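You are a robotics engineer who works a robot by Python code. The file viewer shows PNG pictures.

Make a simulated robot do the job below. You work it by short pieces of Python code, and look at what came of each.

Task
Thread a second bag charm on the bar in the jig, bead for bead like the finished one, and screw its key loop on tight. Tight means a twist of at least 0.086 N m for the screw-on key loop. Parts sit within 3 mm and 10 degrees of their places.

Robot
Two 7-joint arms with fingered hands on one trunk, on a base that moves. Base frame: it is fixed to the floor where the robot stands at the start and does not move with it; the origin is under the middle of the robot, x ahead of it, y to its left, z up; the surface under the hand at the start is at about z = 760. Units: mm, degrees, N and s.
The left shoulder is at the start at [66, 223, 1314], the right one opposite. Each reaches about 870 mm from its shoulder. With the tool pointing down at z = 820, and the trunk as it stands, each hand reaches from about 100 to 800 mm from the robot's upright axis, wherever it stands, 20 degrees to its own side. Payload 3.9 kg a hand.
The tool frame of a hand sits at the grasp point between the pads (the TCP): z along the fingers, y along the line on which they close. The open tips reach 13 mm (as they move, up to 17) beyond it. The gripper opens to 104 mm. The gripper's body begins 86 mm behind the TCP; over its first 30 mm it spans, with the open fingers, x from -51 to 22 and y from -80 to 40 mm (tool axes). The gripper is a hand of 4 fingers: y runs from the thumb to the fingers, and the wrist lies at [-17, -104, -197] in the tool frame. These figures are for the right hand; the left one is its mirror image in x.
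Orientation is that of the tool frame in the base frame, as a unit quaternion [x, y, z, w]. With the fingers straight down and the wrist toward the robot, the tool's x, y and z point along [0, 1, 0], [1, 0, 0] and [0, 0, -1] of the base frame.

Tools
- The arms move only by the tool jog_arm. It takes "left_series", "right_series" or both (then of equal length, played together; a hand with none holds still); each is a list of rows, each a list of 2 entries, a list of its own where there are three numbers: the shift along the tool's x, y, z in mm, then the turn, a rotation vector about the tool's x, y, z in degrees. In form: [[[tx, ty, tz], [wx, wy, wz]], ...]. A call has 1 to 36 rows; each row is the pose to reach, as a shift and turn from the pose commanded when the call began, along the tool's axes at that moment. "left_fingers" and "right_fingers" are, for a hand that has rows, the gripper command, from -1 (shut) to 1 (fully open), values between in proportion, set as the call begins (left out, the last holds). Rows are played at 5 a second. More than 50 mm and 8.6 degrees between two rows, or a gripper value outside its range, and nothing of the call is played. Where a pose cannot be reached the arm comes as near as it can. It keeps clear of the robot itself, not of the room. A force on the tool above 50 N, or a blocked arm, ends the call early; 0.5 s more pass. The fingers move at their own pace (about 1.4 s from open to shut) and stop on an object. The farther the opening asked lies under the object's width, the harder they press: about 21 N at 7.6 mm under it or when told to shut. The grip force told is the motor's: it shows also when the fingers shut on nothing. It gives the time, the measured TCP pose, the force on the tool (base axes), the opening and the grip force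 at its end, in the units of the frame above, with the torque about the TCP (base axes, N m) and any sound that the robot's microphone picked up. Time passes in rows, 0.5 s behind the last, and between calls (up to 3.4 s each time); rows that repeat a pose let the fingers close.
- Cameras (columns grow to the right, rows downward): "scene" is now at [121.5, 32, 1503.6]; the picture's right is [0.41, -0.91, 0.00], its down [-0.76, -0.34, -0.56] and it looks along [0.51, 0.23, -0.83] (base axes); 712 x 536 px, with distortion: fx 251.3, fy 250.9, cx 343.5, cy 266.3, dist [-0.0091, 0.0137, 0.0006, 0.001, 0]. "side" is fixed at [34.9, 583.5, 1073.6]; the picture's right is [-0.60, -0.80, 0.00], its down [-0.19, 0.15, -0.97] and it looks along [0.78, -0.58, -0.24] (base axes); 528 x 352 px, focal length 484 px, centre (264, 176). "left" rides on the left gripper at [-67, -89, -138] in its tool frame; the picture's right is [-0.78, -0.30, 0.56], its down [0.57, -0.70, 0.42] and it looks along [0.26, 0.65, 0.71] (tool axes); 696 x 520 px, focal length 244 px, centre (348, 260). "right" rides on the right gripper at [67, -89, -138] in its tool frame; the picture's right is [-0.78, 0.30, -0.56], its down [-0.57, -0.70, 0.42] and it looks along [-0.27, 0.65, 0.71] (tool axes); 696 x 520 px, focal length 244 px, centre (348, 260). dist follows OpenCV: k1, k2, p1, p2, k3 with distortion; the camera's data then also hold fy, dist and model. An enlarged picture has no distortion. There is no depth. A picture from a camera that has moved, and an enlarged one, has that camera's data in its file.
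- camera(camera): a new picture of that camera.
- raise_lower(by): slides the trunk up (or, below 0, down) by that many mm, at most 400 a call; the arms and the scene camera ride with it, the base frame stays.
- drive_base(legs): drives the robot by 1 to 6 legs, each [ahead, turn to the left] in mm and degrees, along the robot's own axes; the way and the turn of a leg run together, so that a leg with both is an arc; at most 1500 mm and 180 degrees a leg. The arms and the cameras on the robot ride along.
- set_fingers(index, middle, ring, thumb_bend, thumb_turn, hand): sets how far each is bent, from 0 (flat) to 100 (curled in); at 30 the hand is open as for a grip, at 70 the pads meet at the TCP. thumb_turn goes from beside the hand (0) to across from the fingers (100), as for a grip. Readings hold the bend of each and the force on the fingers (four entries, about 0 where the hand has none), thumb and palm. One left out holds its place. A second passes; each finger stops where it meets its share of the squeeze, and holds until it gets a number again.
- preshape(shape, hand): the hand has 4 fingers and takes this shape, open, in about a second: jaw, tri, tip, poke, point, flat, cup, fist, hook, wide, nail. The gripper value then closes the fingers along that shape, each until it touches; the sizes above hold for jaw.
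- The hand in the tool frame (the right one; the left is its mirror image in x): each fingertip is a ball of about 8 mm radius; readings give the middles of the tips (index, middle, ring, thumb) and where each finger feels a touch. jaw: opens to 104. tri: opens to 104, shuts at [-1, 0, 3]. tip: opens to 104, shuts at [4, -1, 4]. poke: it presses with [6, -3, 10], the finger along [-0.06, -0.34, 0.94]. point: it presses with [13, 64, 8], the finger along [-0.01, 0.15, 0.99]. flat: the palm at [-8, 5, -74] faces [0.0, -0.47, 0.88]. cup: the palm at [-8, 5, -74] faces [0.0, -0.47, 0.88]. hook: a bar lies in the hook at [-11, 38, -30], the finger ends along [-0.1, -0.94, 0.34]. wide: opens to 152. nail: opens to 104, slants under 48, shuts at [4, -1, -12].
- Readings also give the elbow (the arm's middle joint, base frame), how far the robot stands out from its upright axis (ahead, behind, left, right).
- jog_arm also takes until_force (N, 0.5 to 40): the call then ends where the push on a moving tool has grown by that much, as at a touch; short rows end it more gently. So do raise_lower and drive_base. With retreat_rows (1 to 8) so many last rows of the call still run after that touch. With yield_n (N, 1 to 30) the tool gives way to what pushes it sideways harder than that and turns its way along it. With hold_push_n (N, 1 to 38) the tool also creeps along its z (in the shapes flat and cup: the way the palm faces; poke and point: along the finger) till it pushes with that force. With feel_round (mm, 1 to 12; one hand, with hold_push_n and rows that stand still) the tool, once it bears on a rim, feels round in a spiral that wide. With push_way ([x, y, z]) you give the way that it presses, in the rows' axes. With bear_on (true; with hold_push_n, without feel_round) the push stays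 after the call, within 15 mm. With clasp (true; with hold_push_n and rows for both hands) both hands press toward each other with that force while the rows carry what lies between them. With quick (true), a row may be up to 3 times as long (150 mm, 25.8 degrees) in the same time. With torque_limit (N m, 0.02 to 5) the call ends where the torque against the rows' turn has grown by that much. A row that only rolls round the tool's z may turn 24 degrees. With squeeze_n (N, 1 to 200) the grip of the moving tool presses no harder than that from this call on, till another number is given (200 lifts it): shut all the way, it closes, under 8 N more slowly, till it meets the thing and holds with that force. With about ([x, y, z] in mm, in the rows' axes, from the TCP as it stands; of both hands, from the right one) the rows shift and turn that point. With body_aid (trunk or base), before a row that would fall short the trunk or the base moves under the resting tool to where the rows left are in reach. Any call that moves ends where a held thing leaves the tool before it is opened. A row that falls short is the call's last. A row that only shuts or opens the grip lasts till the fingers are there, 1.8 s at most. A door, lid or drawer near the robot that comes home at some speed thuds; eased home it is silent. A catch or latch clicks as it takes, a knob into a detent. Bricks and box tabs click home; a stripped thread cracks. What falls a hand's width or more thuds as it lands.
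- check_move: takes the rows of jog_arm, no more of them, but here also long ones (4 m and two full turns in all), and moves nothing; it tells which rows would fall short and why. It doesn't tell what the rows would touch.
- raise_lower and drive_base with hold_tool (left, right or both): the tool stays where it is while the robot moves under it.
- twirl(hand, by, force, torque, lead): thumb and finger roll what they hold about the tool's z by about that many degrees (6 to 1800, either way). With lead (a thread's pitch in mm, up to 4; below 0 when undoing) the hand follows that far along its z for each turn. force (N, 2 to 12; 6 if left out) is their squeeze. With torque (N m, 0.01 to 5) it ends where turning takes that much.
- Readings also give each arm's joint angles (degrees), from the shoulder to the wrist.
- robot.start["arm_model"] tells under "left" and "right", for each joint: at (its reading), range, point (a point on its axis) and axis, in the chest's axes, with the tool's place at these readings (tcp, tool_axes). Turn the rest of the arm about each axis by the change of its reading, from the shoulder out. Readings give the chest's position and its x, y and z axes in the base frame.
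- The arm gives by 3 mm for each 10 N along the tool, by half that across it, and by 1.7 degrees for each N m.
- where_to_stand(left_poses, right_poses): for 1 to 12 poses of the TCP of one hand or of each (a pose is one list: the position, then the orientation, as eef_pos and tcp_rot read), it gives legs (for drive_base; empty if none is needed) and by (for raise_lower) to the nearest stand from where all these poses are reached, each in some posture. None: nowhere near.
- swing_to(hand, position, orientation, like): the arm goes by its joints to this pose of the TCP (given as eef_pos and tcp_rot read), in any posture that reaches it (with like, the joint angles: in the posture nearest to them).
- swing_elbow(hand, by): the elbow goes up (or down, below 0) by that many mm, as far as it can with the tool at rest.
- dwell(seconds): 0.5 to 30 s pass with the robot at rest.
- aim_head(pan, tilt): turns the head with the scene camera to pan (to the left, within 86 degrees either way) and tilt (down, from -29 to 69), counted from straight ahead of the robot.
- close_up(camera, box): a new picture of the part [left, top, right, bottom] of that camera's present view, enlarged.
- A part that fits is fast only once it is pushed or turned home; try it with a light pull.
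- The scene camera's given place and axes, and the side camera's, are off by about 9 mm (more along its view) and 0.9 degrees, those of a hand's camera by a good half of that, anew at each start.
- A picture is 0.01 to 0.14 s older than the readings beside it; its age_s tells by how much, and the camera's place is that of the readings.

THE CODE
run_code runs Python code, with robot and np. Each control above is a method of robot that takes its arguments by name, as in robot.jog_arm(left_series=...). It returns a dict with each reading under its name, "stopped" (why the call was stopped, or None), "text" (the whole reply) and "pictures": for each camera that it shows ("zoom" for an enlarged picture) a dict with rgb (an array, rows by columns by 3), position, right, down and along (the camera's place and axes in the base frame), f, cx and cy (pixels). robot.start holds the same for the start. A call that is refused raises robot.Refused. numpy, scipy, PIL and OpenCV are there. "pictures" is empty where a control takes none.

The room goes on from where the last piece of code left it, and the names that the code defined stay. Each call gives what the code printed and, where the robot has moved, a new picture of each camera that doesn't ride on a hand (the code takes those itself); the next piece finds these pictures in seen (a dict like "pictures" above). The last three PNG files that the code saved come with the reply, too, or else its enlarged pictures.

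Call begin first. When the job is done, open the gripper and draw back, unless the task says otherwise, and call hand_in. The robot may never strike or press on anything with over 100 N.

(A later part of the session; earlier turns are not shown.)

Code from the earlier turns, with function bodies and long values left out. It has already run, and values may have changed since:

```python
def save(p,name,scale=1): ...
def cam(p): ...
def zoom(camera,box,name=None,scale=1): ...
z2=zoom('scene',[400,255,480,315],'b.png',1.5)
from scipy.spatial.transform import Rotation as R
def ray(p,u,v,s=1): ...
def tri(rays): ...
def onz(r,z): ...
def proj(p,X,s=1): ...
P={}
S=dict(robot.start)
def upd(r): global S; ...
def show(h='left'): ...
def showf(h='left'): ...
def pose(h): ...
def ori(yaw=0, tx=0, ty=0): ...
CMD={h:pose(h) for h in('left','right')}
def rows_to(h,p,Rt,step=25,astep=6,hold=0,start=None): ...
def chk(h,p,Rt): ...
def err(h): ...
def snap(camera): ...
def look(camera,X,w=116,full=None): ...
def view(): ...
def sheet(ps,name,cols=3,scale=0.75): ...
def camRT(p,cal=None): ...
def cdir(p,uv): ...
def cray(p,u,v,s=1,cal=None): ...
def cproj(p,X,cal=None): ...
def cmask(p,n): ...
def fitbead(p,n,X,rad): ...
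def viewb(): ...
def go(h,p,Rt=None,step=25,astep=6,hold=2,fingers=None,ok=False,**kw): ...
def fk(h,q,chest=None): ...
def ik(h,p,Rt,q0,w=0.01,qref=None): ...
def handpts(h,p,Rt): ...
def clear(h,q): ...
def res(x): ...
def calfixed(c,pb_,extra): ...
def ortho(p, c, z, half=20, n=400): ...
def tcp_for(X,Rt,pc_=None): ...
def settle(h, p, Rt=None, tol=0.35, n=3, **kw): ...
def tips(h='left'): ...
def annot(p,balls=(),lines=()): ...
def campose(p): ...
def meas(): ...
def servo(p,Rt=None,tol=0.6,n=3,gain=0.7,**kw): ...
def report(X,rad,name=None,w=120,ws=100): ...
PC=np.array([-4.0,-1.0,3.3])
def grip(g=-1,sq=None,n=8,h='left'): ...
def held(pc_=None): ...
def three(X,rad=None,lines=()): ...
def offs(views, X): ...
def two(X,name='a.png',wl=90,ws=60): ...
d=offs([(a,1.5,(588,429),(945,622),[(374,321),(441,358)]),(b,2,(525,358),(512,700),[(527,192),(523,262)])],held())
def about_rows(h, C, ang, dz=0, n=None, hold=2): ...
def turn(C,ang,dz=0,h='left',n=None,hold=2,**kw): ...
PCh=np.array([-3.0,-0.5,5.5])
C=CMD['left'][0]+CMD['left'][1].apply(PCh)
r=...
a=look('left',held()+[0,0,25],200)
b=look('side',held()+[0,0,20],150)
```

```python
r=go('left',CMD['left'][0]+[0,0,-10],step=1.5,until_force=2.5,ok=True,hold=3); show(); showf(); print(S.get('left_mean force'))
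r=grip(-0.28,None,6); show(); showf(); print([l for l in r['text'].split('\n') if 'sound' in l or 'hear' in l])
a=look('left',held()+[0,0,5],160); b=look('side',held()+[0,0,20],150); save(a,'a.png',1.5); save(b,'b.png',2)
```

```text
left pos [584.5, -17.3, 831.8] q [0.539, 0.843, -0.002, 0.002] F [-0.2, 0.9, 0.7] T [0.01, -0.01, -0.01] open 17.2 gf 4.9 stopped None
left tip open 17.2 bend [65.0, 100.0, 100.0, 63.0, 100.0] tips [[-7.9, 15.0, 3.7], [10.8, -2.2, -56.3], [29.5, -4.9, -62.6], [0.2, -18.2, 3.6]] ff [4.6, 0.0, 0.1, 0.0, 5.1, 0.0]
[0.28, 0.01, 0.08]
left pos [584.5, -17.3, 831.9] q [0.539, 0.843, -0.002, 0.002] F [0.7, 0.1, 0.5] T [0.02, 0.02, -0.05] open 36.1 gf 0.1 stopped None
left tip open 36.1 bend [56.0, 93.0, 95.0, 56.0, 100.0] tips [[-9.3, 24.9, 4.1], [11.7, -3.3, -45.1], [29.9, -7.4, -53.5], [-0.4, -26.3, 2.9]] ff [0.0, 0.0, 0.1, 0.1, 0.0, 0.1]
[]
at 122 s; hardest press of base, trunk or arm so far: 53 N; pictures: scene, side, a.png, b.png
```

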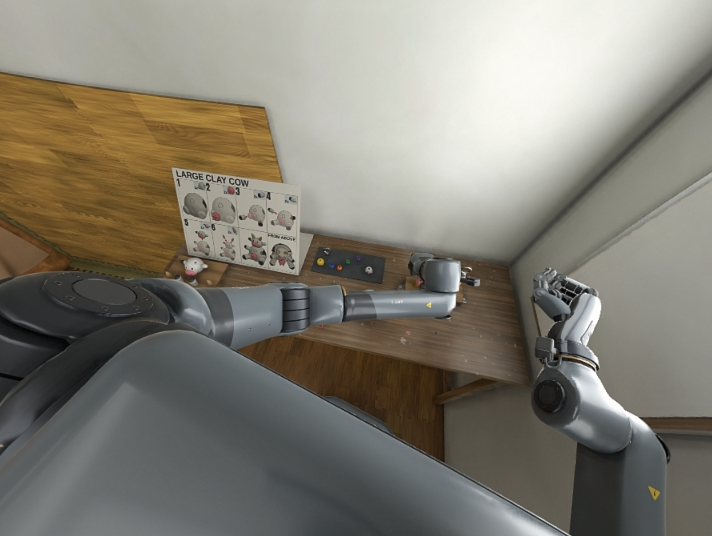

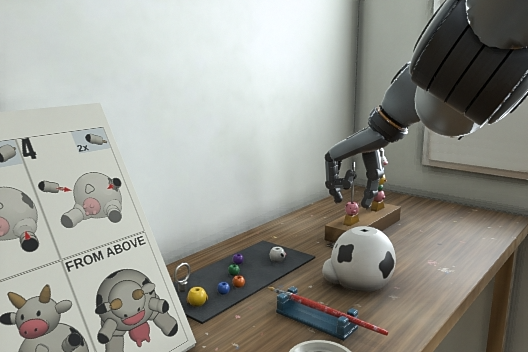

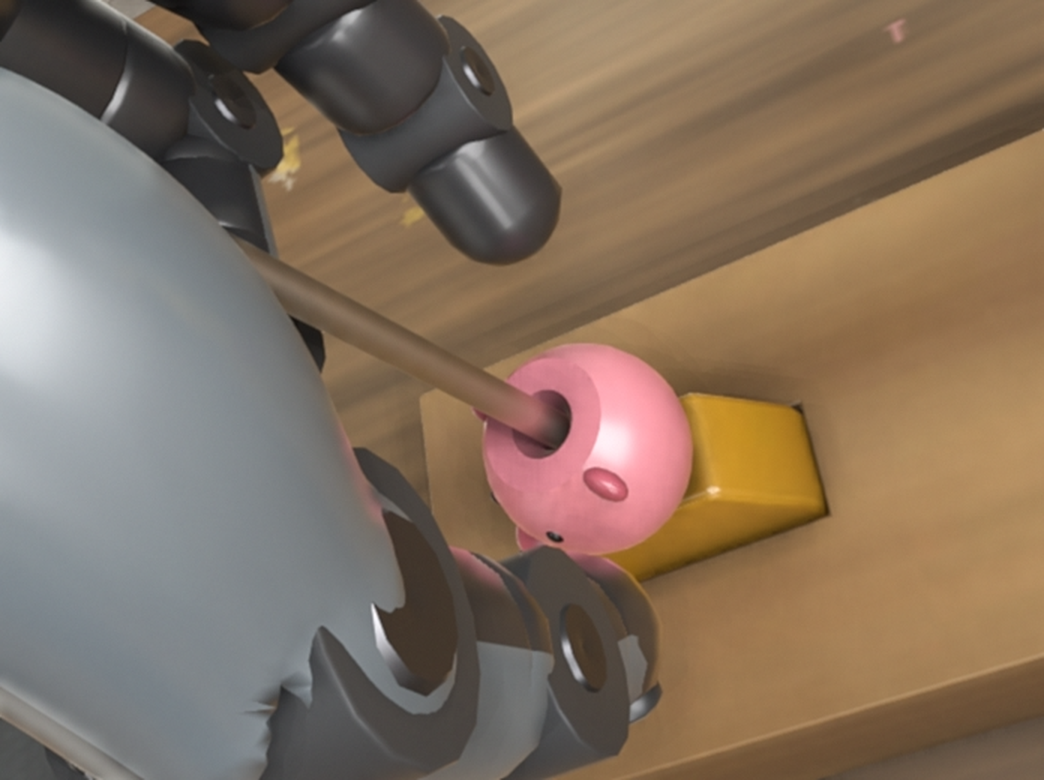

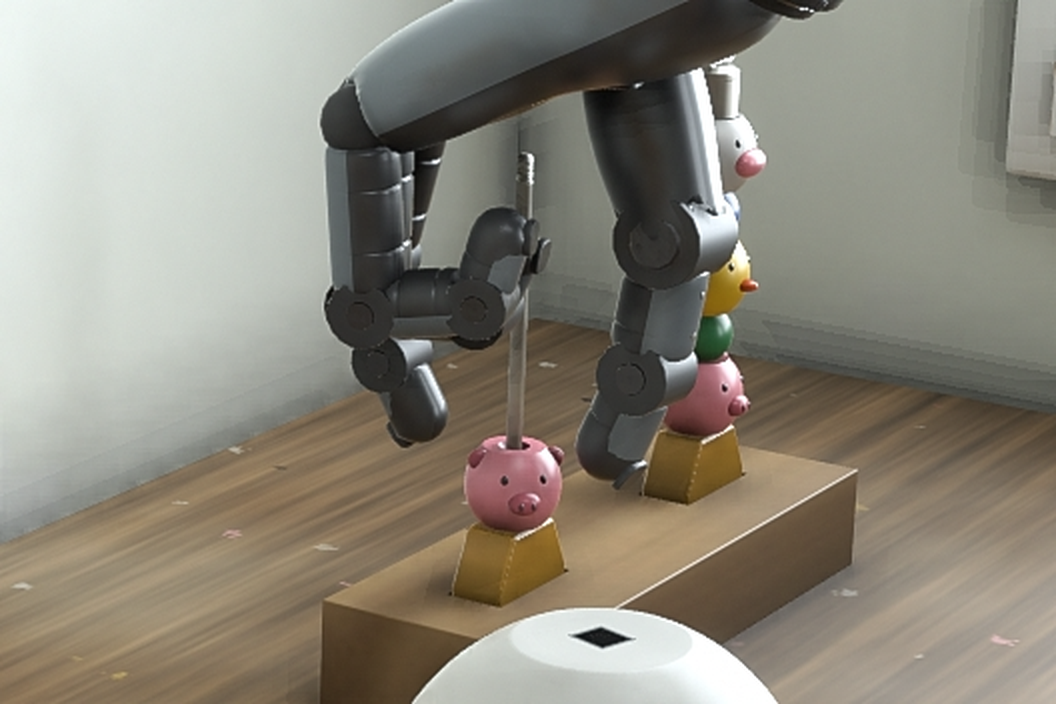

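```python
def arc(h,C0,C1,R1,pc_,n=None,hold=2,ok=False,**kw):
    # the tool point pc_ goes straight from C0 to C1 while the tool turns to R1
    p0,r0=CMD[h]; w=(r0.inv()*R1).as_rotvec(); C0=p0+r0.apply(pc_)
    n=n or int(np.ceil(max(np.degrees(np.linalg.norm(w))/3,np.linalg.norm(C1-C0)/3,1))); rows=[]
    for i in range(1,n+1):
        rt=r0*R.from_rotvec(w*i/n); p=C0+(C1-C0)*i/n-rt.apply(pc_)
        rows.append([r0.inv().apply(p-p0).tolist(),np.degrees(w*i/n).tolist()])
    r=upd(robot.jog_arm(**{h+'_series':rows+[rows[-1]]*hold},**kw)); pm,rm=pose(h)
    if r['stopped'] is None and np.linalg.norm(pm-p)<6: CMD[h]=(p,rt)
    else:
        CMD[h]=(pm,rm); print('!! stopped/short',r['stopped'],pm,p)
        if not ok: raise RuntimeError('stopped')
    return r
Cb=np.array([585.7,-22.0,0])
arc('left',None,Cb+[0,0,830],ori(25,0,-8),PC,until_force=3); show()
arc('left',None,Cb+[0,0,830],ori(-25,0,-8),PC,until_force=3); show(); print(meas()[0]+CMD['left'][1].apply(PC),held())
Pp=np.array([585,-19.4,815.]); a,b=report(Pp,12,w=150,ws=130)
```

```text
left pos [584.1, -14.9, 832.2] q [0.534, 0.842, -0.038, 0.059] F [0.7, 0.0, -0.5] T [0.02, 0.02, -0.05] open 36.1 gf 0.1 stopped None
left pos [589.0, -16.9, 832.8] q [0.84, 0.538, -0.058, 0.037] F [-0.6, -0.2, -0.3] T [0.0, 0.02, 0.04] open 36.1 gf 0.0 stopped None
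[585.83 -18.57 829.45] [586.24 -20.49 830.08]
at 127 s; hardest press of base, trunk or arm so far: 53 N; pictures: scene, side, a.png, b.png
```

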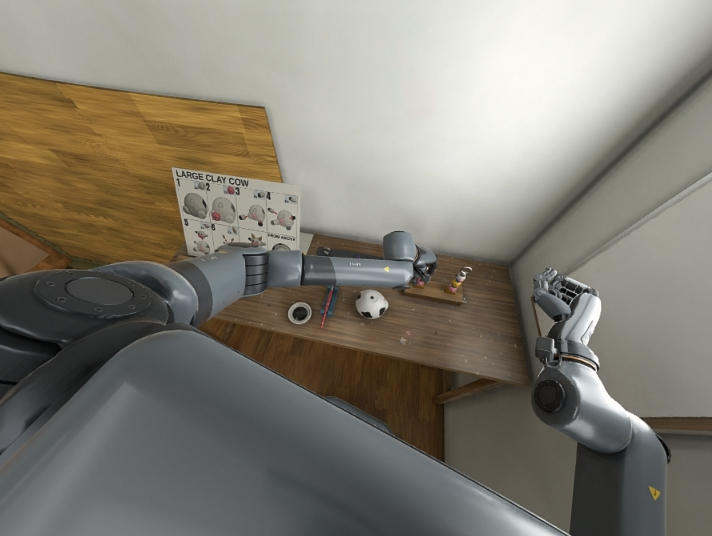

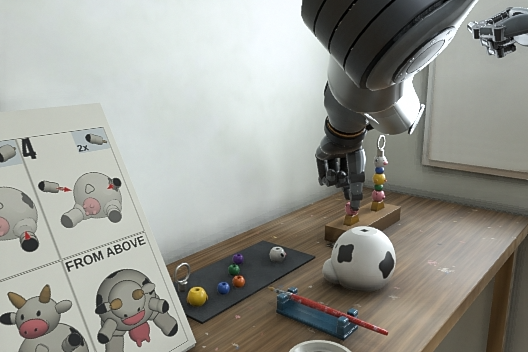

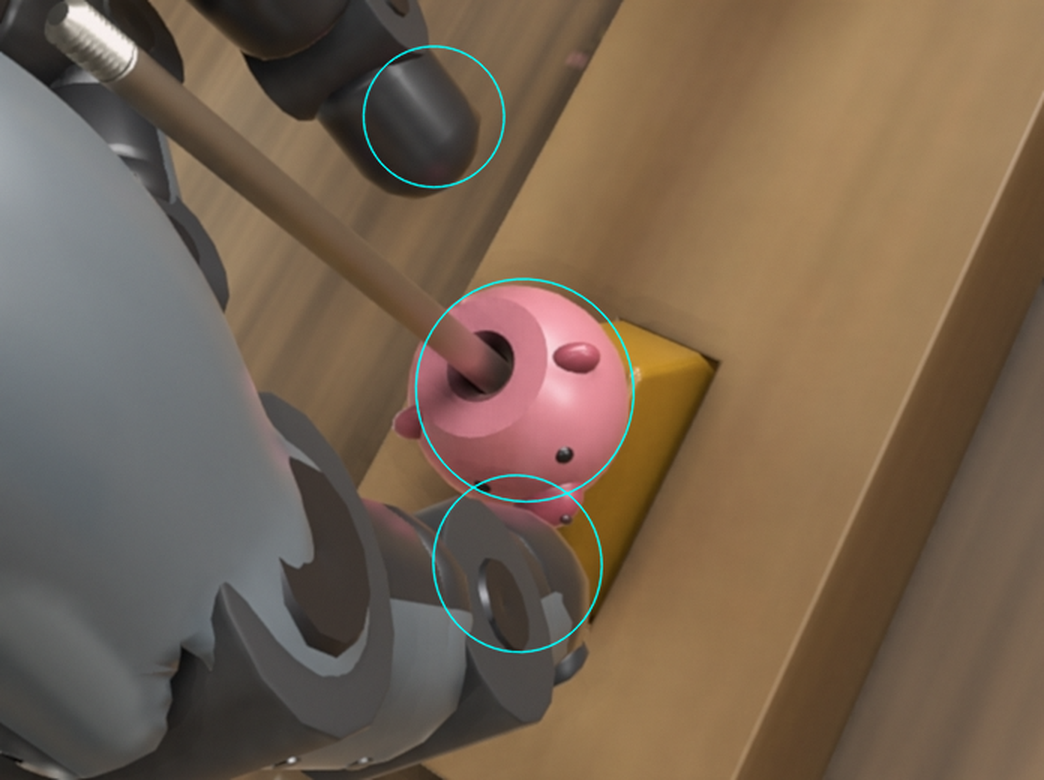

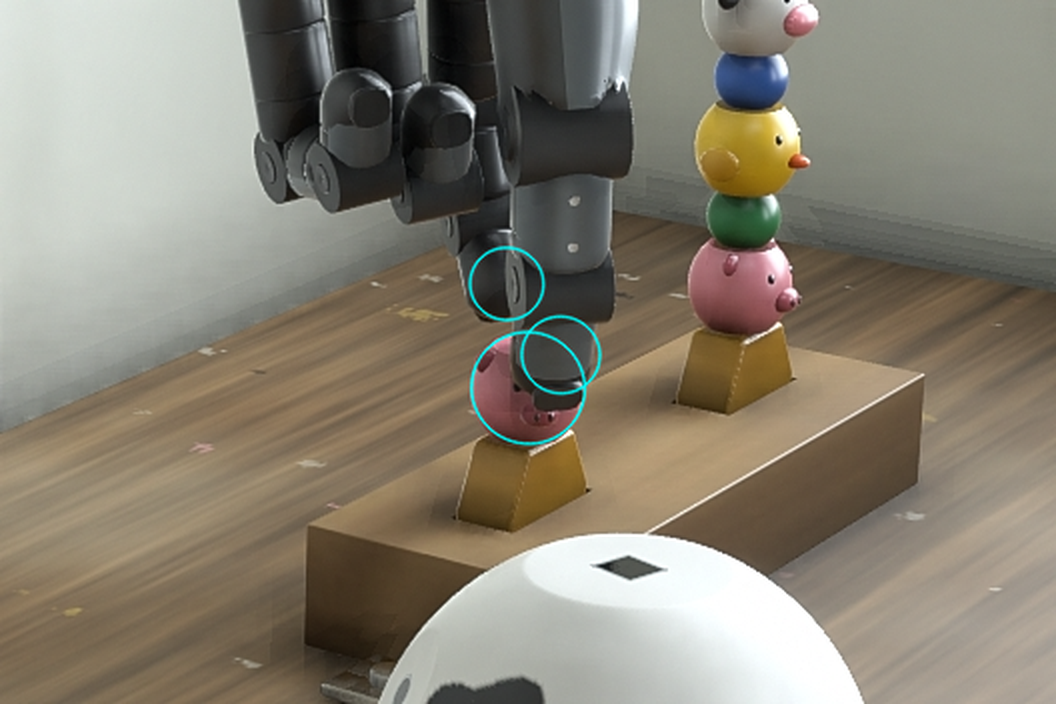

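```python
def facedir(p,sc,e1,e2,z):
    A=onz(cray(p,*e1,sc),z);B=onz(cray(p,*e2,sc),z); d=B-A; m=(A+B)/2
    ang=np.degrees(np.arctan2(d[1],d[0])); return (ang+90)%360,(ang-90)%360,np.linalg.norm(d).round(1),m
print('eyes',facedir(a,1.5,(564,455),(482,488),817.5),'ears',facedir(a,1.5,(577,357),(408,424),822))
print('model cow eyes',facedir(z2,1.5,(791,318),(838,326),883),'ears',facedir(z2,1.5,(747,271),(883,293),884),'chick',facedir(z2,1.5,(733,395),(779,403),850),'pig',facedir(z2,1.5,(681,467),(725,475),817))
arc('left',None,Cb+[-0.7,0,830],ori(-62,0,-8),PC,until_force=3); show()
arc('left',None,Cb+[-0.7,0,817],ori(-62,0,-8),PC,until_force=2.5,n=8); show()
print(servo(tcp_for(Pp+[0,0,0.8],CMD['left'][1]))); print(meas()[0]+CMD['left'][1].apply(PC),held(),S.get('left_mean force'))
a,b=report(Pp,12,w=150,ws=130)
```

```text
eyes (np.float64(148.44017380104162), np.float64(328.4401738010416), np.float64(9.8), array([577.27, -12.69, 817.5 ])) ears (np.float64(147.35525467320622), np.float64(327.3552546732062), np.float64(20.3), array([583.72, -16.98, 822.  ]))
model cow eyes (np.float64(13.407285623410218), np.float64(193.40728562341022), np.float64(9.8), array([ 599.97, -119.59,  883.  ])) ears (np.float64(13.913539499341553), np.float64(193.91353949934154), np.float64(28.4), array([ 609.42, -117.47,  884.  ])) chick (np.float64(13.35512099668287), np.float64(193.35512099668287), np.float64(9.9), array([ 599.48, -119.37,  850.  ])) pig (np.float64(13.003900183752776), np.float64(193.00390018375276), np.float64(9.9), array([ 599.  , -119.47,  817.  ]))
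left pos [591.5, -18.8, 833.1] q [0.968, 0.242, -0.064, 0.019] F [-0.1, -0.2, 0.6] T [-0.04, 0.03, 0.0] open 36.1 gf 0.0 stopped None
left pos [589.3, -20.3, 818.7] q [0.968, 0.242, -0.065, 0.019] F [-0.5, -0.1, 0.2] T [-0.02, 0.01, 0.0] open 36.1 gf 0.1 stopped None
[ 1.21 -0.34 -1.18]
[583.65 -18.14 817.57] [583.95 -20.01 816.36] [-0.04, -0.33, -0.22]
at 135 s; hardest press of base, trunk or arm so far: 53 N; pictures: scene, side, a.png, b.png
```

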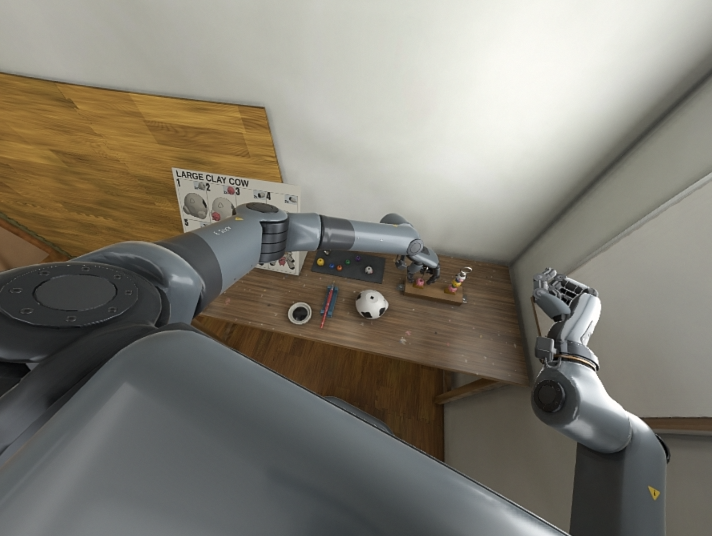

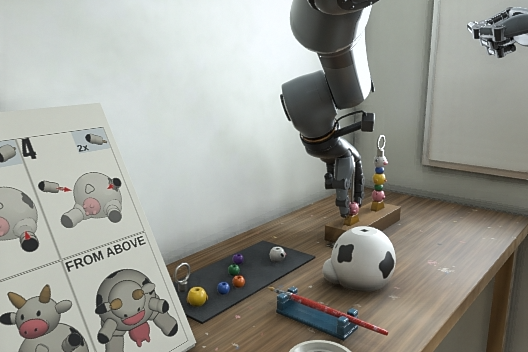

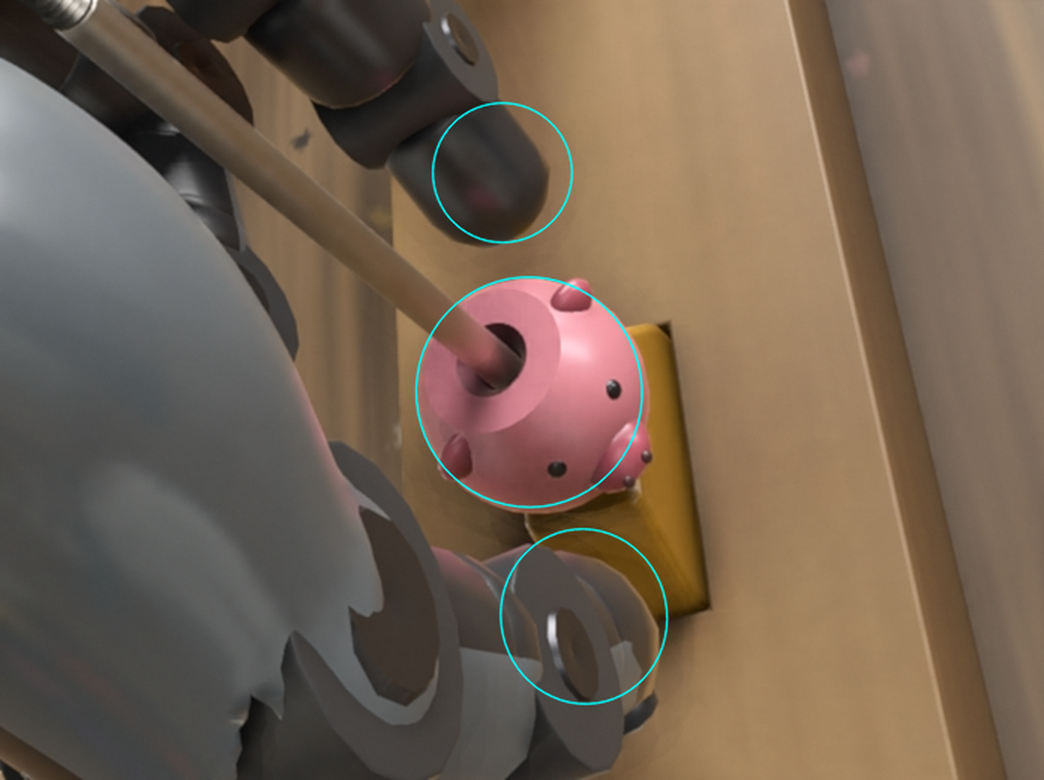

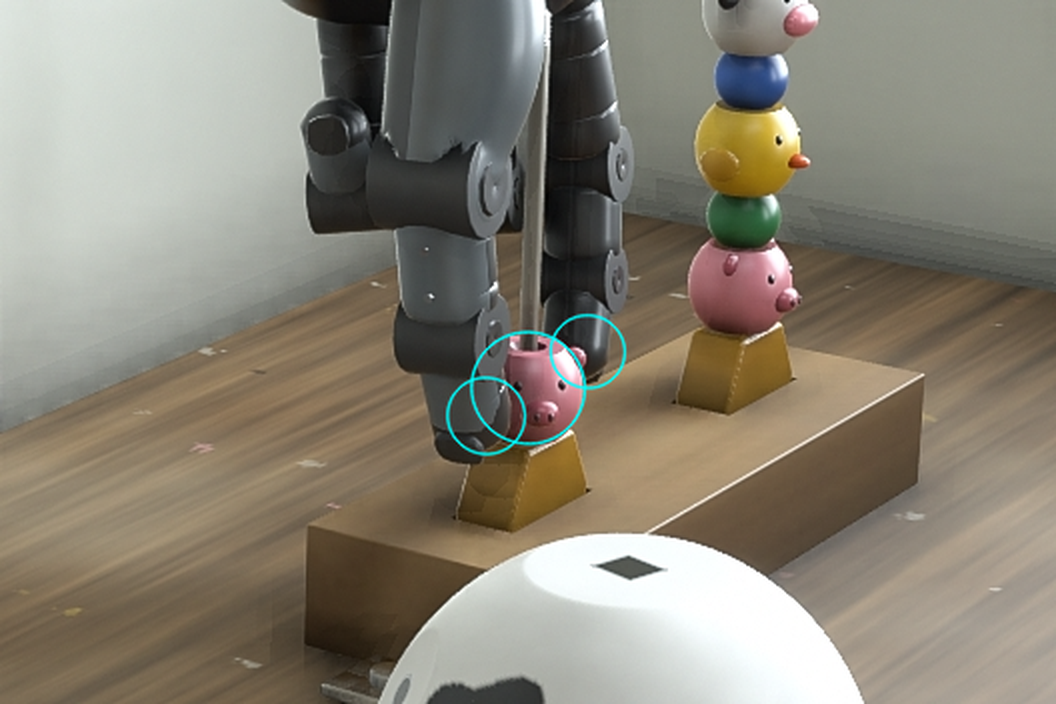

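```python
r=grip(-1,3.5,10); show(); showf(); print(S.get('left_mean force'))
a0=look('left',Pp,130)
C=CMD['left'][0]+CMD['left'][1].apply(PC)+np.array([0.8,-0.2,0])
r=turn(C,43,0,n=15,until_force=4,hold=3); show(); showf(); print(S.get('left_mean force'))
a=look('left',Pp,130); save(a0,'a.png',1.5); save(a,'b.png',1.5)
```

```text
left pos [588.3, -18.8, 819.3] q [0.968, 0.242, -0.065, 0.019] F [-0.4, -0.4, 0.0] T [-0.01, 0.04, 0.02] open 16.4 gf 2.3 stopped None
left tip open 16.4 bend [64.0, 97.0, 99.0, 63.0, 100.0] tips [[-8.5, 15.2, 3.8], [11.1, -4.0, -53.1], [29.8, -6.0, -60.2], [1.4, -17.4, 3.5]] ff [4.1, 0.0, 0.1, 0.1, 4.3, 0.0]
[-0.1, -0.02, 0.2]
left pos [589.0, -16.2, 820.0] q [0.812, 0.579, -0.056, 0.042] F [-0.6, 0.2, 1.2] T [-0.04, -0.01, 0.0] open 13.8 gf 3.7 stopped None
left tip open 13.8 bend [63.0, 97.0, 99.0, 64.0, 100.0] tips [[-7.8, 15.1, 5.4], [11.1, -4.0, -53.1], [29.8, -6.0, -60.2], [1.6, -18.5, 3.0]] ff [3.7, 0.0, 0.0, 0.0, 4.1, 0.1]
[-0.18, 0.48, 0.5]
at 142 s; hardest press of base, trunk or arm so far: 53 N; pictures: scene, side, a.png, b.png
```

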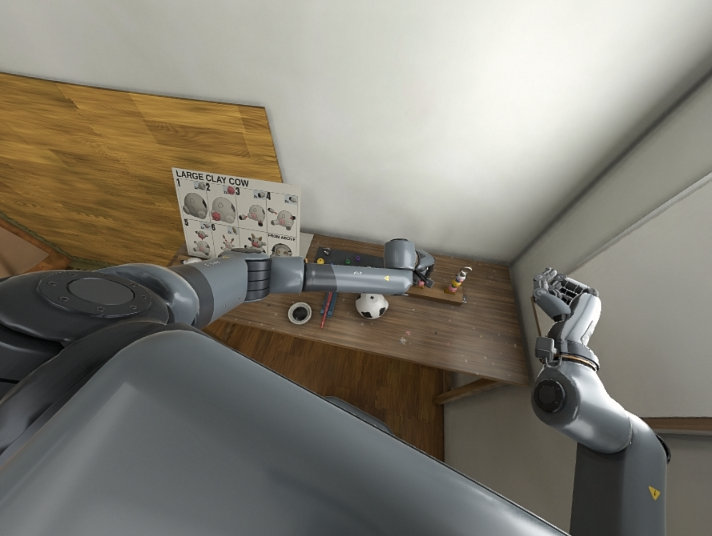

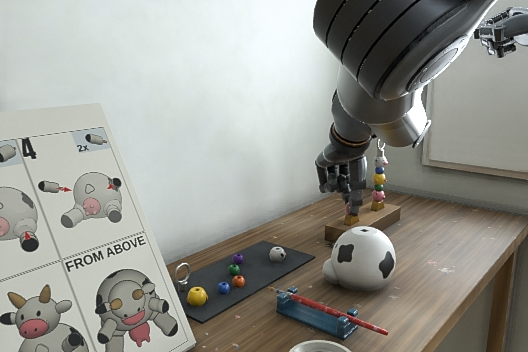

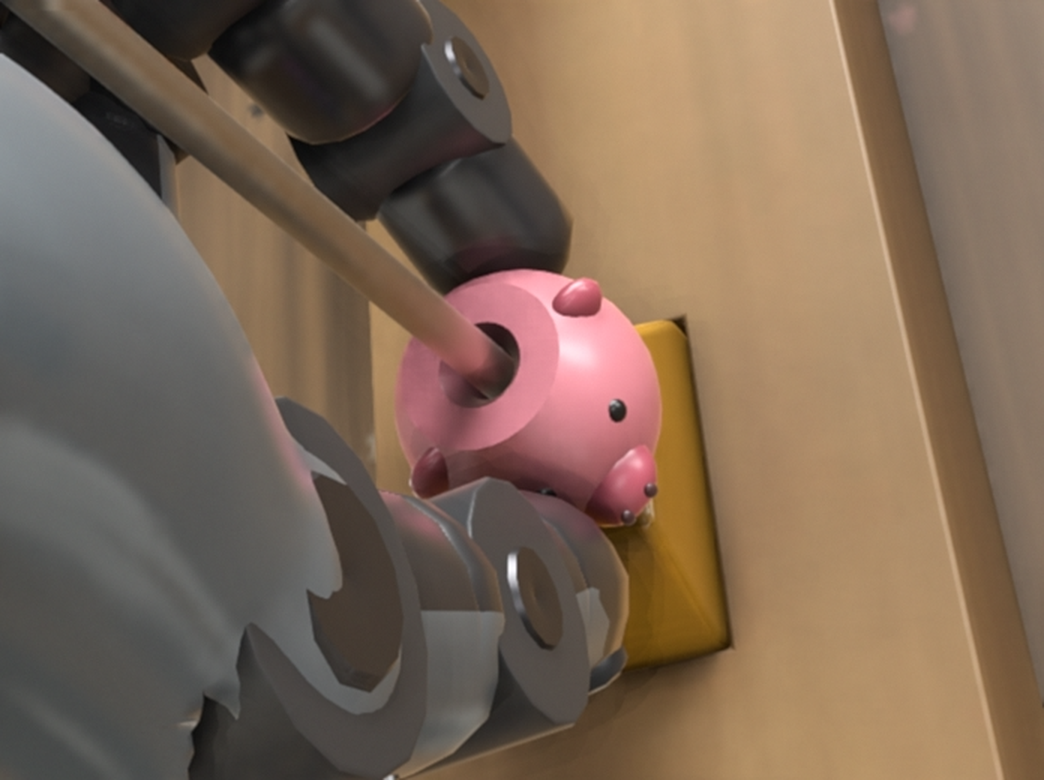

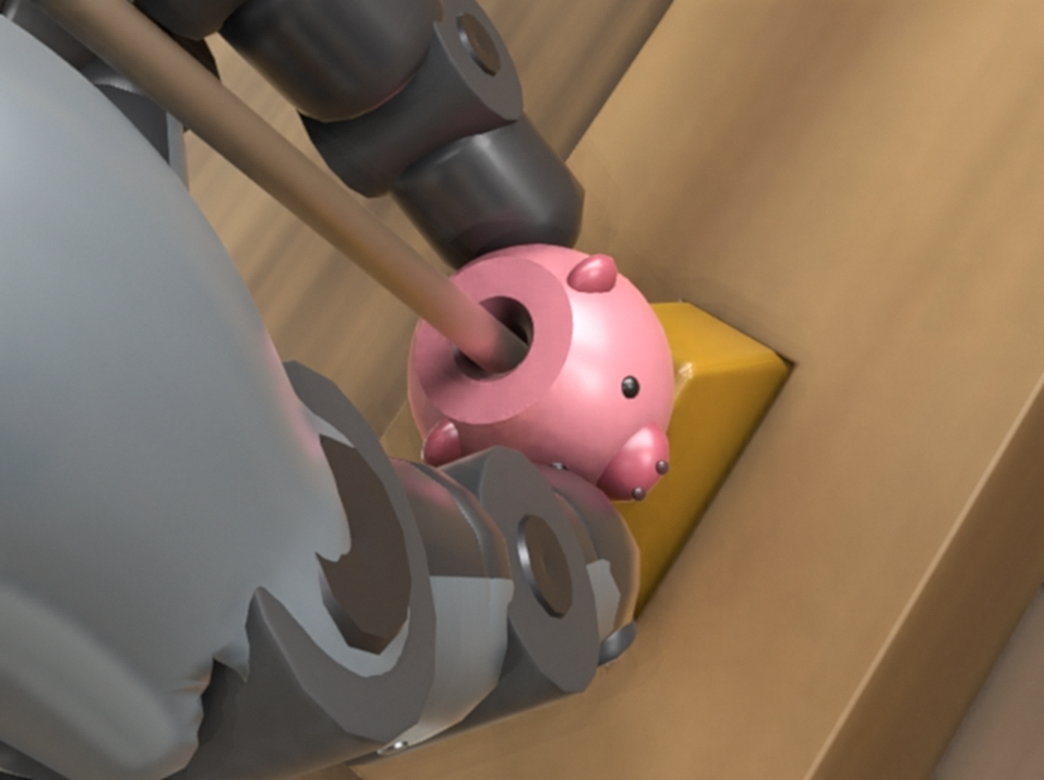

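```python
fd=facedir(a,1.5,(593,274),(440,443),822); print(fd, facedir(a,1.5,(630,386),(559,469),817.5))
f0=min(fd[:2],key=lambda x:abs(x-193))
r=turn(C,193.3-f0,0,until_force=4,hold=3); show()
r=grip(-0.28,None,6); showf()
a=look('left',Pp,130); save(a,'a.png',1.5)
```

```text
(np.float64(182.52068170338185), np.float64(2.520681703381854), np.float64(20.1), array([583.43, -21.18, 822.  ])) (np.float64(184.06528464368472), np.float64(4.065284643684734), np.float64(9.5), array([575.59, -21.78, 817.5 ]))
left pos [586.1, -15.8, 820.2] q [0.754, 0.653, -0.051, 0.047] F [-0.3, 0.4, 0.3] T [-0.01, 0.02, 0.01] open 13.1 gf 4.0 stopped None
left tip open 37.2 bend [56.0, 93.0, 95.0, 57.0, 100.0] tips [[-8.7, 26.7, 3.6], [10.6, -4.7, -45.9], [30.0, -6.4, -54.3], [0.5, -28.0, 3.4]] ff [0.0, 0.1, 0.0, 0.1, 0.0, 0.1]
at 146 s; hardest press of base, trunk or arm so far: 53 N; pictures: scene, side, a.png
```

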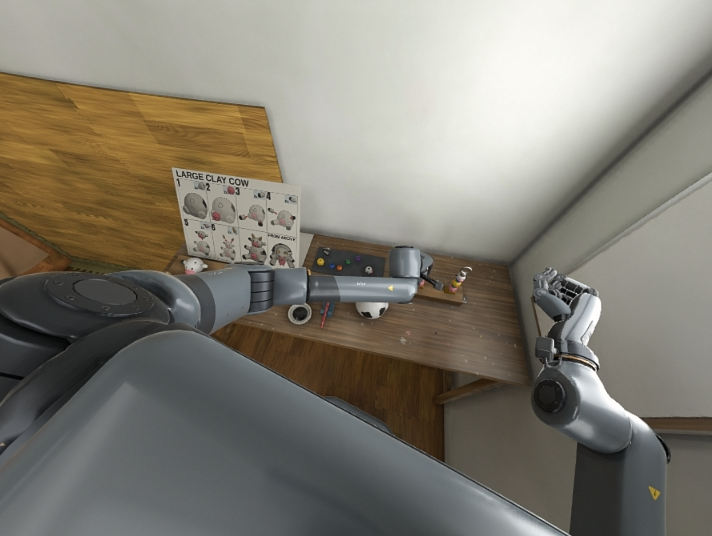

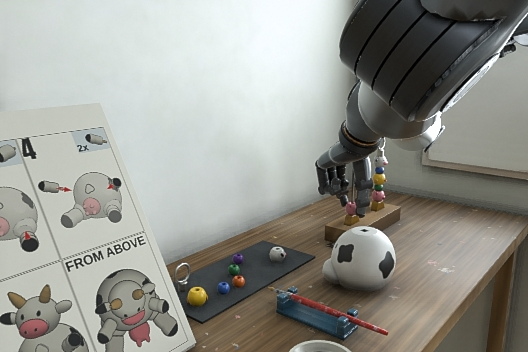

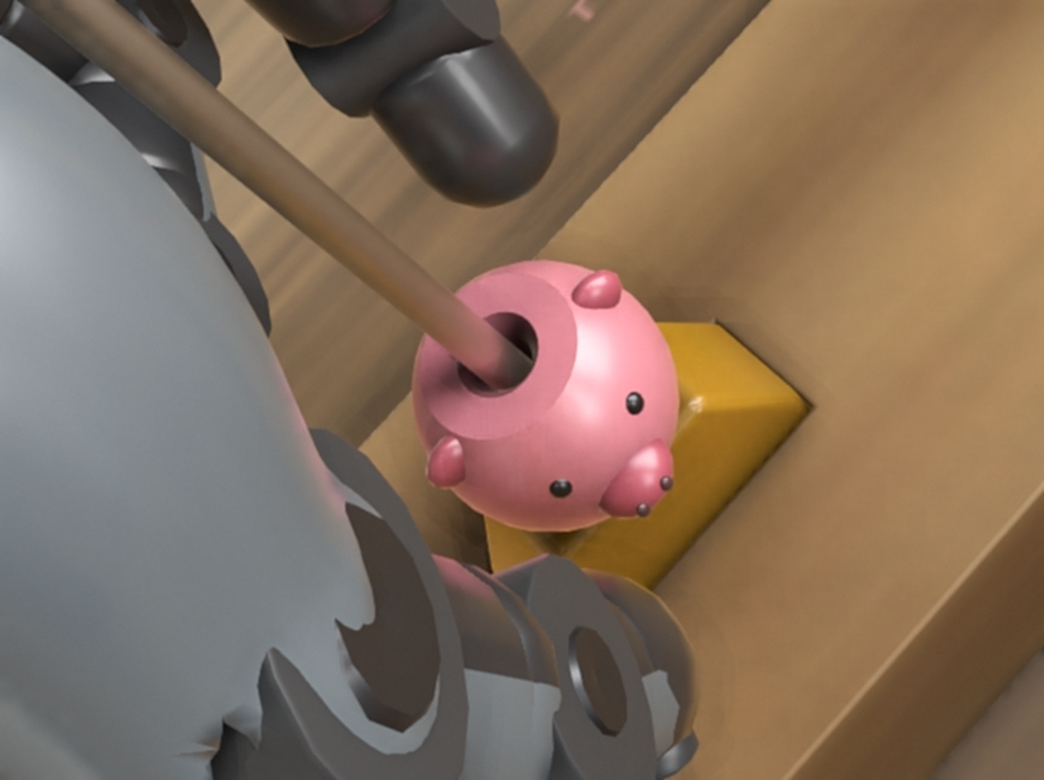

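```python
print(facedir(a,1.5,(634,403),(560,488),817.5),facedir(a,1.5,(598,290),(446,461),822))
go('left',CMD['left'][0]+[0,0,115],step=8,until_force=4); show()
Rt=ori(38)
go('left',tcp_for(P['green']+[0,0,160],Rt),Rt,fingers=-0.42)
go('left',tcp_for(P['green']+[0,0,26],Rt),Rt,step=12); print(servo(tcp_for(P['green']+[0,0,26],Rt))); show(); showf()
a,b=report(P['green'],8.5)
def ingrip(p,n,X,rad):
    r=fitbead(p,n,X,rad); o,M=camRT(p); d=M@r[0]; return o+d*(X[2]-o[2])/d[2],r[2]
print(ingrip(a,'green',P['green'],8.5),P['green'],meas()[0]-pose('left')[0])
```

```text
(np.float64(194.33337659762748), np.float64(14.333376597627463), np.float64(9.8), array([574.77, -23.15, 817.5 ])) (np.float64(193.98216546148666), np.float64(13.982165461486645), np.float64(20.1), array([582.27, -21.36, 822.  ]))
left pos [585.6, -15.2, 934.2] q [0.754, 0.653, -0.051, 0.047] F [0.0, -0.1, -0.6] T [-0.01, -0.03, 0.02] open 37.2 gf 0.1 stopped None
[-0.59 -1.16 -0.54]
left pos [582.3, 235.5, 801.7] q [0.437, 0.899, 0.001, -0.001] F [-0.1, -0.4, 0.5] T [0.03, 0.0, -0.02] open 31.5 gf 0.0 stopped None
left tip open 31.5 bend [59.0, 93.0, 95.0, 58.0, 100.0] tips [[-8.9, 21.5, 3.9], [10.6, -4.7, -45.9], [30.0, -6.4, -54.3], [-0.3, -24.0, 2.5]] ff [0.0, 0.1, 0.0, 0.0, 0.0, 0.0]
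(array([583.17, 232.28, 772.24]), 0.9189944134078212) [583.32 231.42 772.24] [-0.13  1.7   0.77]
at 160 s; hardest press of base, trunk or arm so far: 53 N; pictures: scene, side, a.png, b.png
```

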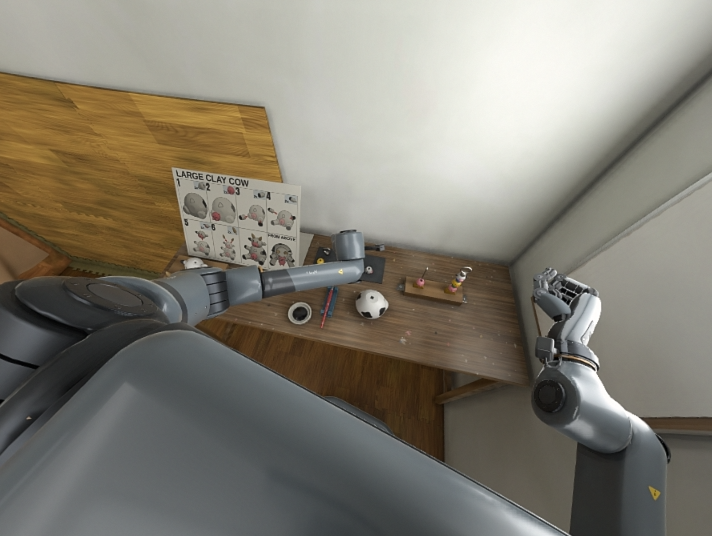

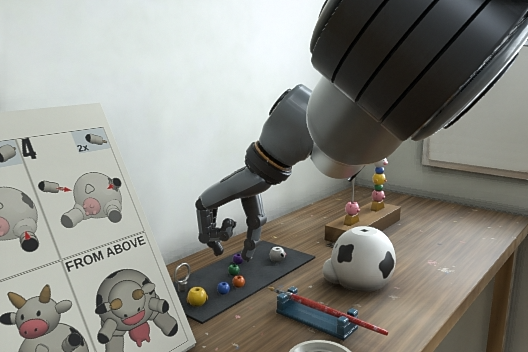

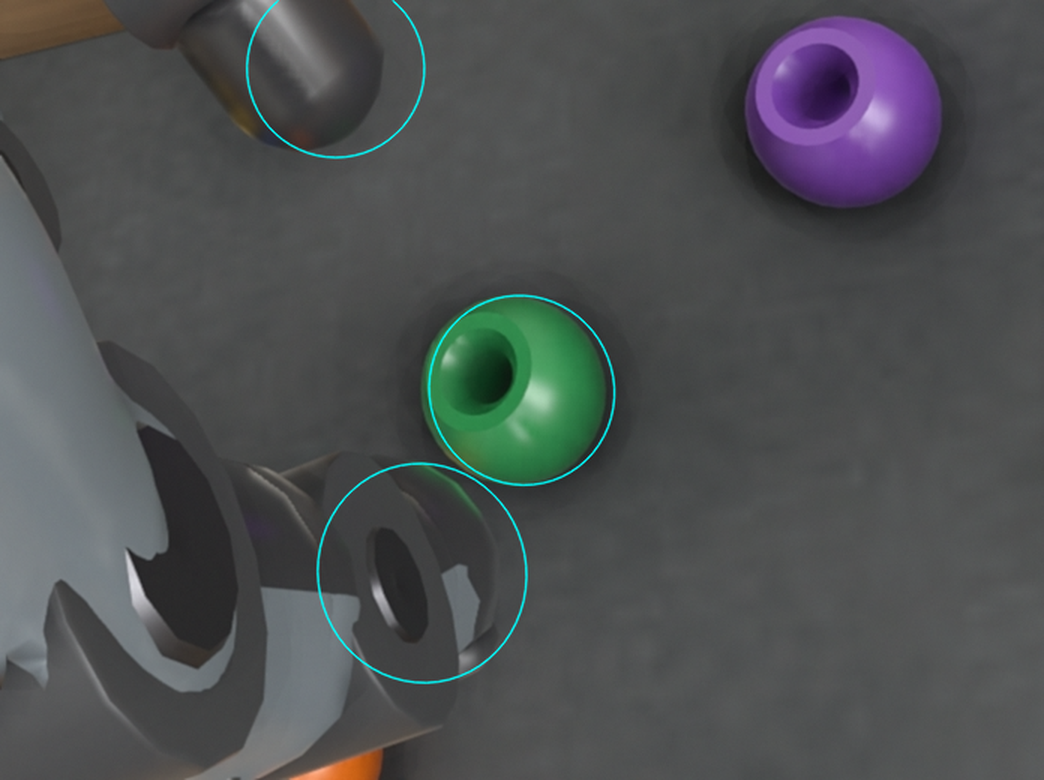

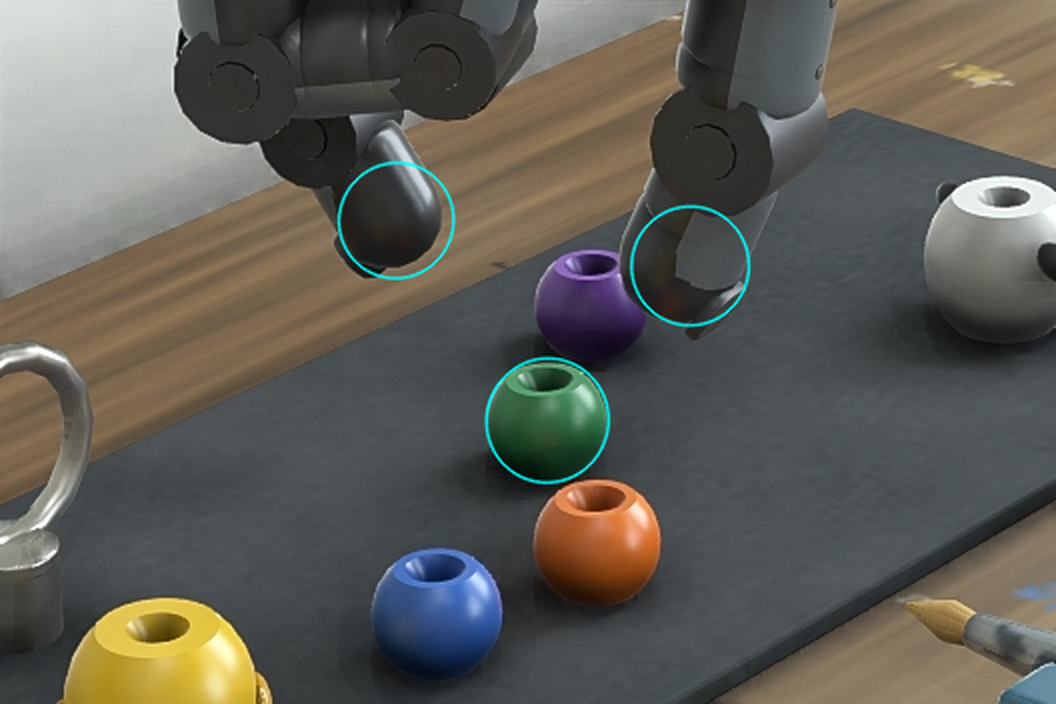

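```python
def intool(n,X,rad,w=116):
    a=look('left',X,w); Xm,q=ingrip(a,n,X,rad); p,r=campose(a); return r.inv().apply(Xm-p),Xm,q
def center_on(n,X,rad,want=(-3.5,-0.5),tol=0.5,it=3):
    for i in range(it+1):
        t,Xm,q=intool(n,X,rad); e=t[:2]-np.array(want); print('in tool',t,round(q,2))
        if np.linalg.norm(e)<tol or i==it: break
        d=CMD['left'][1].apply([e[0],e[1],0]); d[2]=0
        go('left',CMD['left'][0]+0.7*d,hold=3)
    return t
go('left',CMD['left'][0]+[0,0,-17],step=4); t=center_on('green',P['green'],8.5)
cm=CMD['left']
r=go('left',CMD['left'][0]+[0,0,-9],step=0.6,until_force=2,ok=True); show(); showf(); print(meas()[0])
upd(robot.dwell(seconds=1)); print(S['left_mean force'],intool('green',P['green'],8.5))
a,b=report(P['green'],8.5)
```

```text
in tool [-6.23 -3.17 12.96] 0.83
in tool [-3.92 -1.18 12.64] 0.84
in tool [-3.82 -1.12 12.61] 0.84
in tool [-3.85 -1.14 12.61] 0.83
left pos [582.2, 233.5, 777.8] q [0.438, 0.899, 0.0, 0.0] F [0.8, 0.1, 0.4] T [0.01, -0.01, -0.02] open 31.5 gf 0.1 stopped None
left tip open 31.5 bend [59.0, 93.0, 95.0, 58.0, 100.0] tips [[-8.9, 21.5, 3.9], [10.6, -4.7, -45.9], [30.0, -6.4, -54.3], [-0.3, -24.0, 2.5]] ff [0.2, 0.0, 0.0, 0.1, 0.5, 0.0]
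[581.54 233.34 776.71]
[-0.22, -0.09, 0.69] (array([-3.23, -0.58,  4.36]), array([583.06, 230.44, 772.24]), 0.8609756097560975)
at 169 s; hardest press of base, trunk or arm so far: 53 N; pictures: scene, side, a.png, b.png
```

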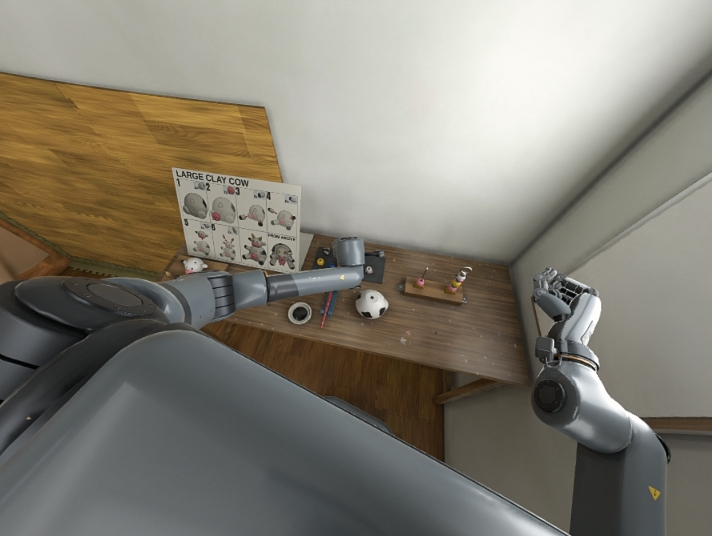

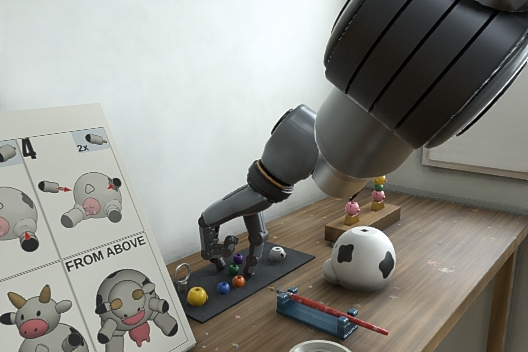

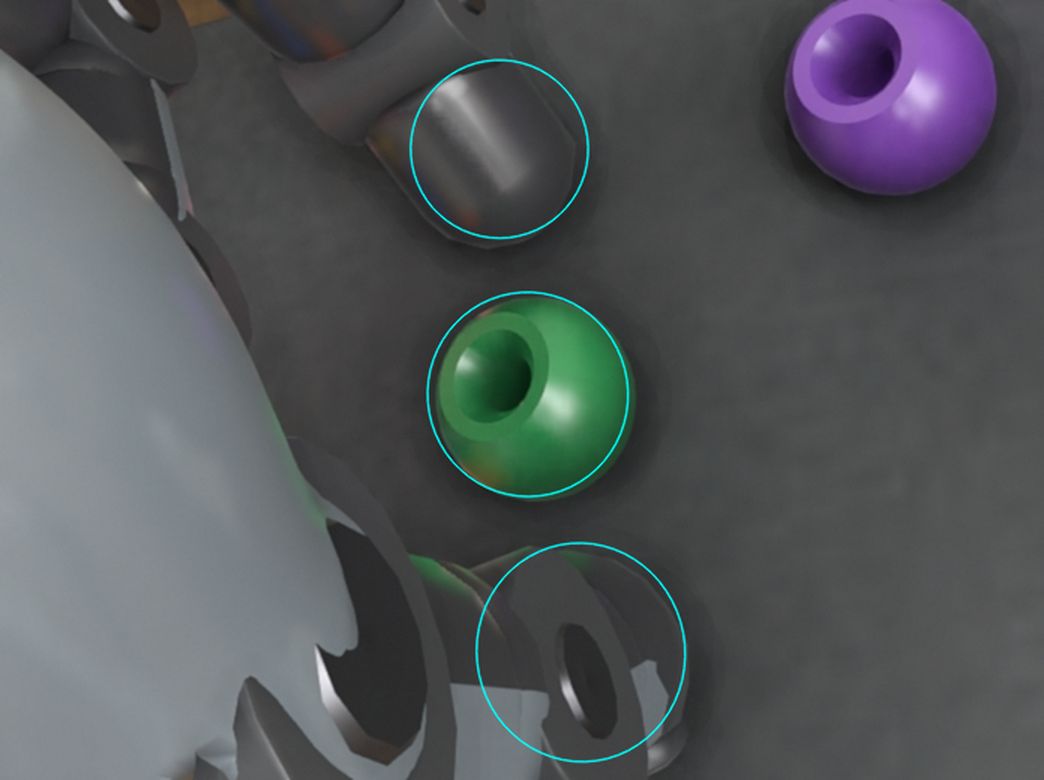

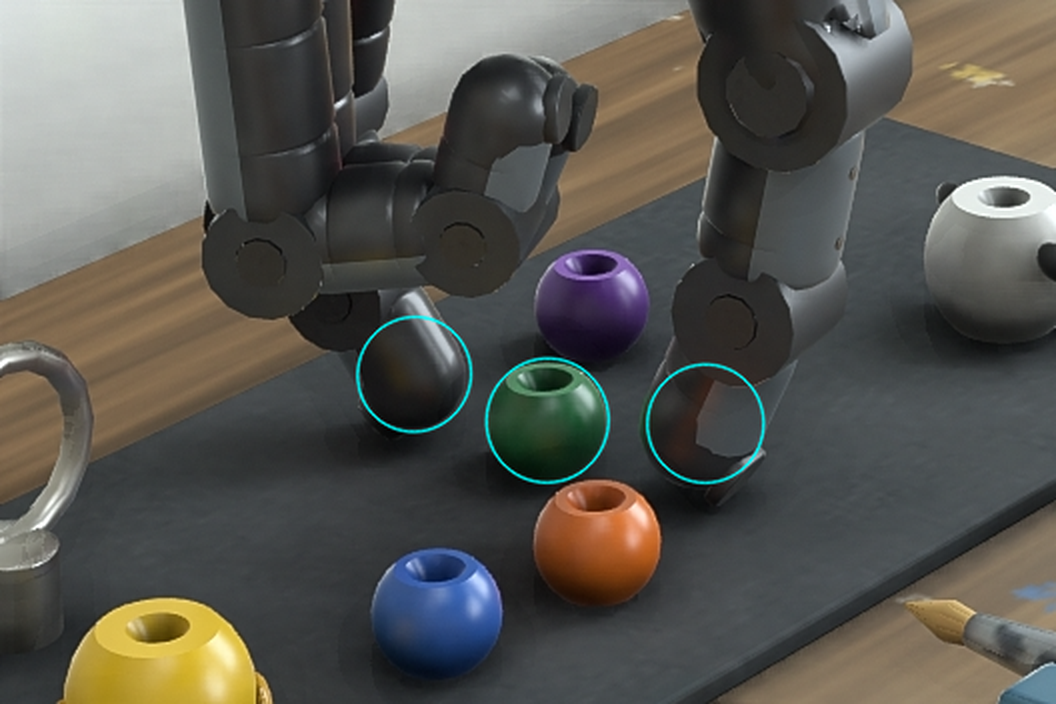

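```python
go('left',CMD['left'][0]+[0,0,0.6],hold=1)
r=grip(-1,4.5,10); show(); showf(); print(S.get('left_mean force'))
b0=look('side',P['green']+[0,0,8],88)
go('left',CMD['left'][0]+[0,0,30],step=5); showf()
a,b=two(held()); save(b0,'c.png',2)
```

```text
left pos [580.3, 234.2, 777.0] q [0.437, 0.899, 0.0, -0.001] F [0.1, -1.2, 0.3] T [-0.02, 0.06, 0.02] open 10.7 gf 5.2 stopped None
left tip open 10.7 bend [66.0, 98.0, 100.0, 66.0, 100.0] tips [[-8.3, 11.9, 4.5], [11.0, -3.8, -54.4], [29.4, -6.5, -62.2], [0.1, -13.2, 2.5]] ff [4.4, 0.1, 0.1, 0.0, 4.4, 0.1]
[-0.07, 0.04, 0.97]
left tip open 10.8 bend [66.0, 99.0, 100.0, 66.0, 100.0] tips [[-8.0, 11.9, 4.0], [10.5, -2.7, -54.9], [30.4, -5.0, -61.9], [0.2, -12.8, 2.1]] ff [4.8, 0.0, 0.0, 0.0, 4.9, 0.1]
at 174 s; hardest press of base, trunk or arm so far: 53 N; pictures: scene, side, a.png, b.png, c.png
```

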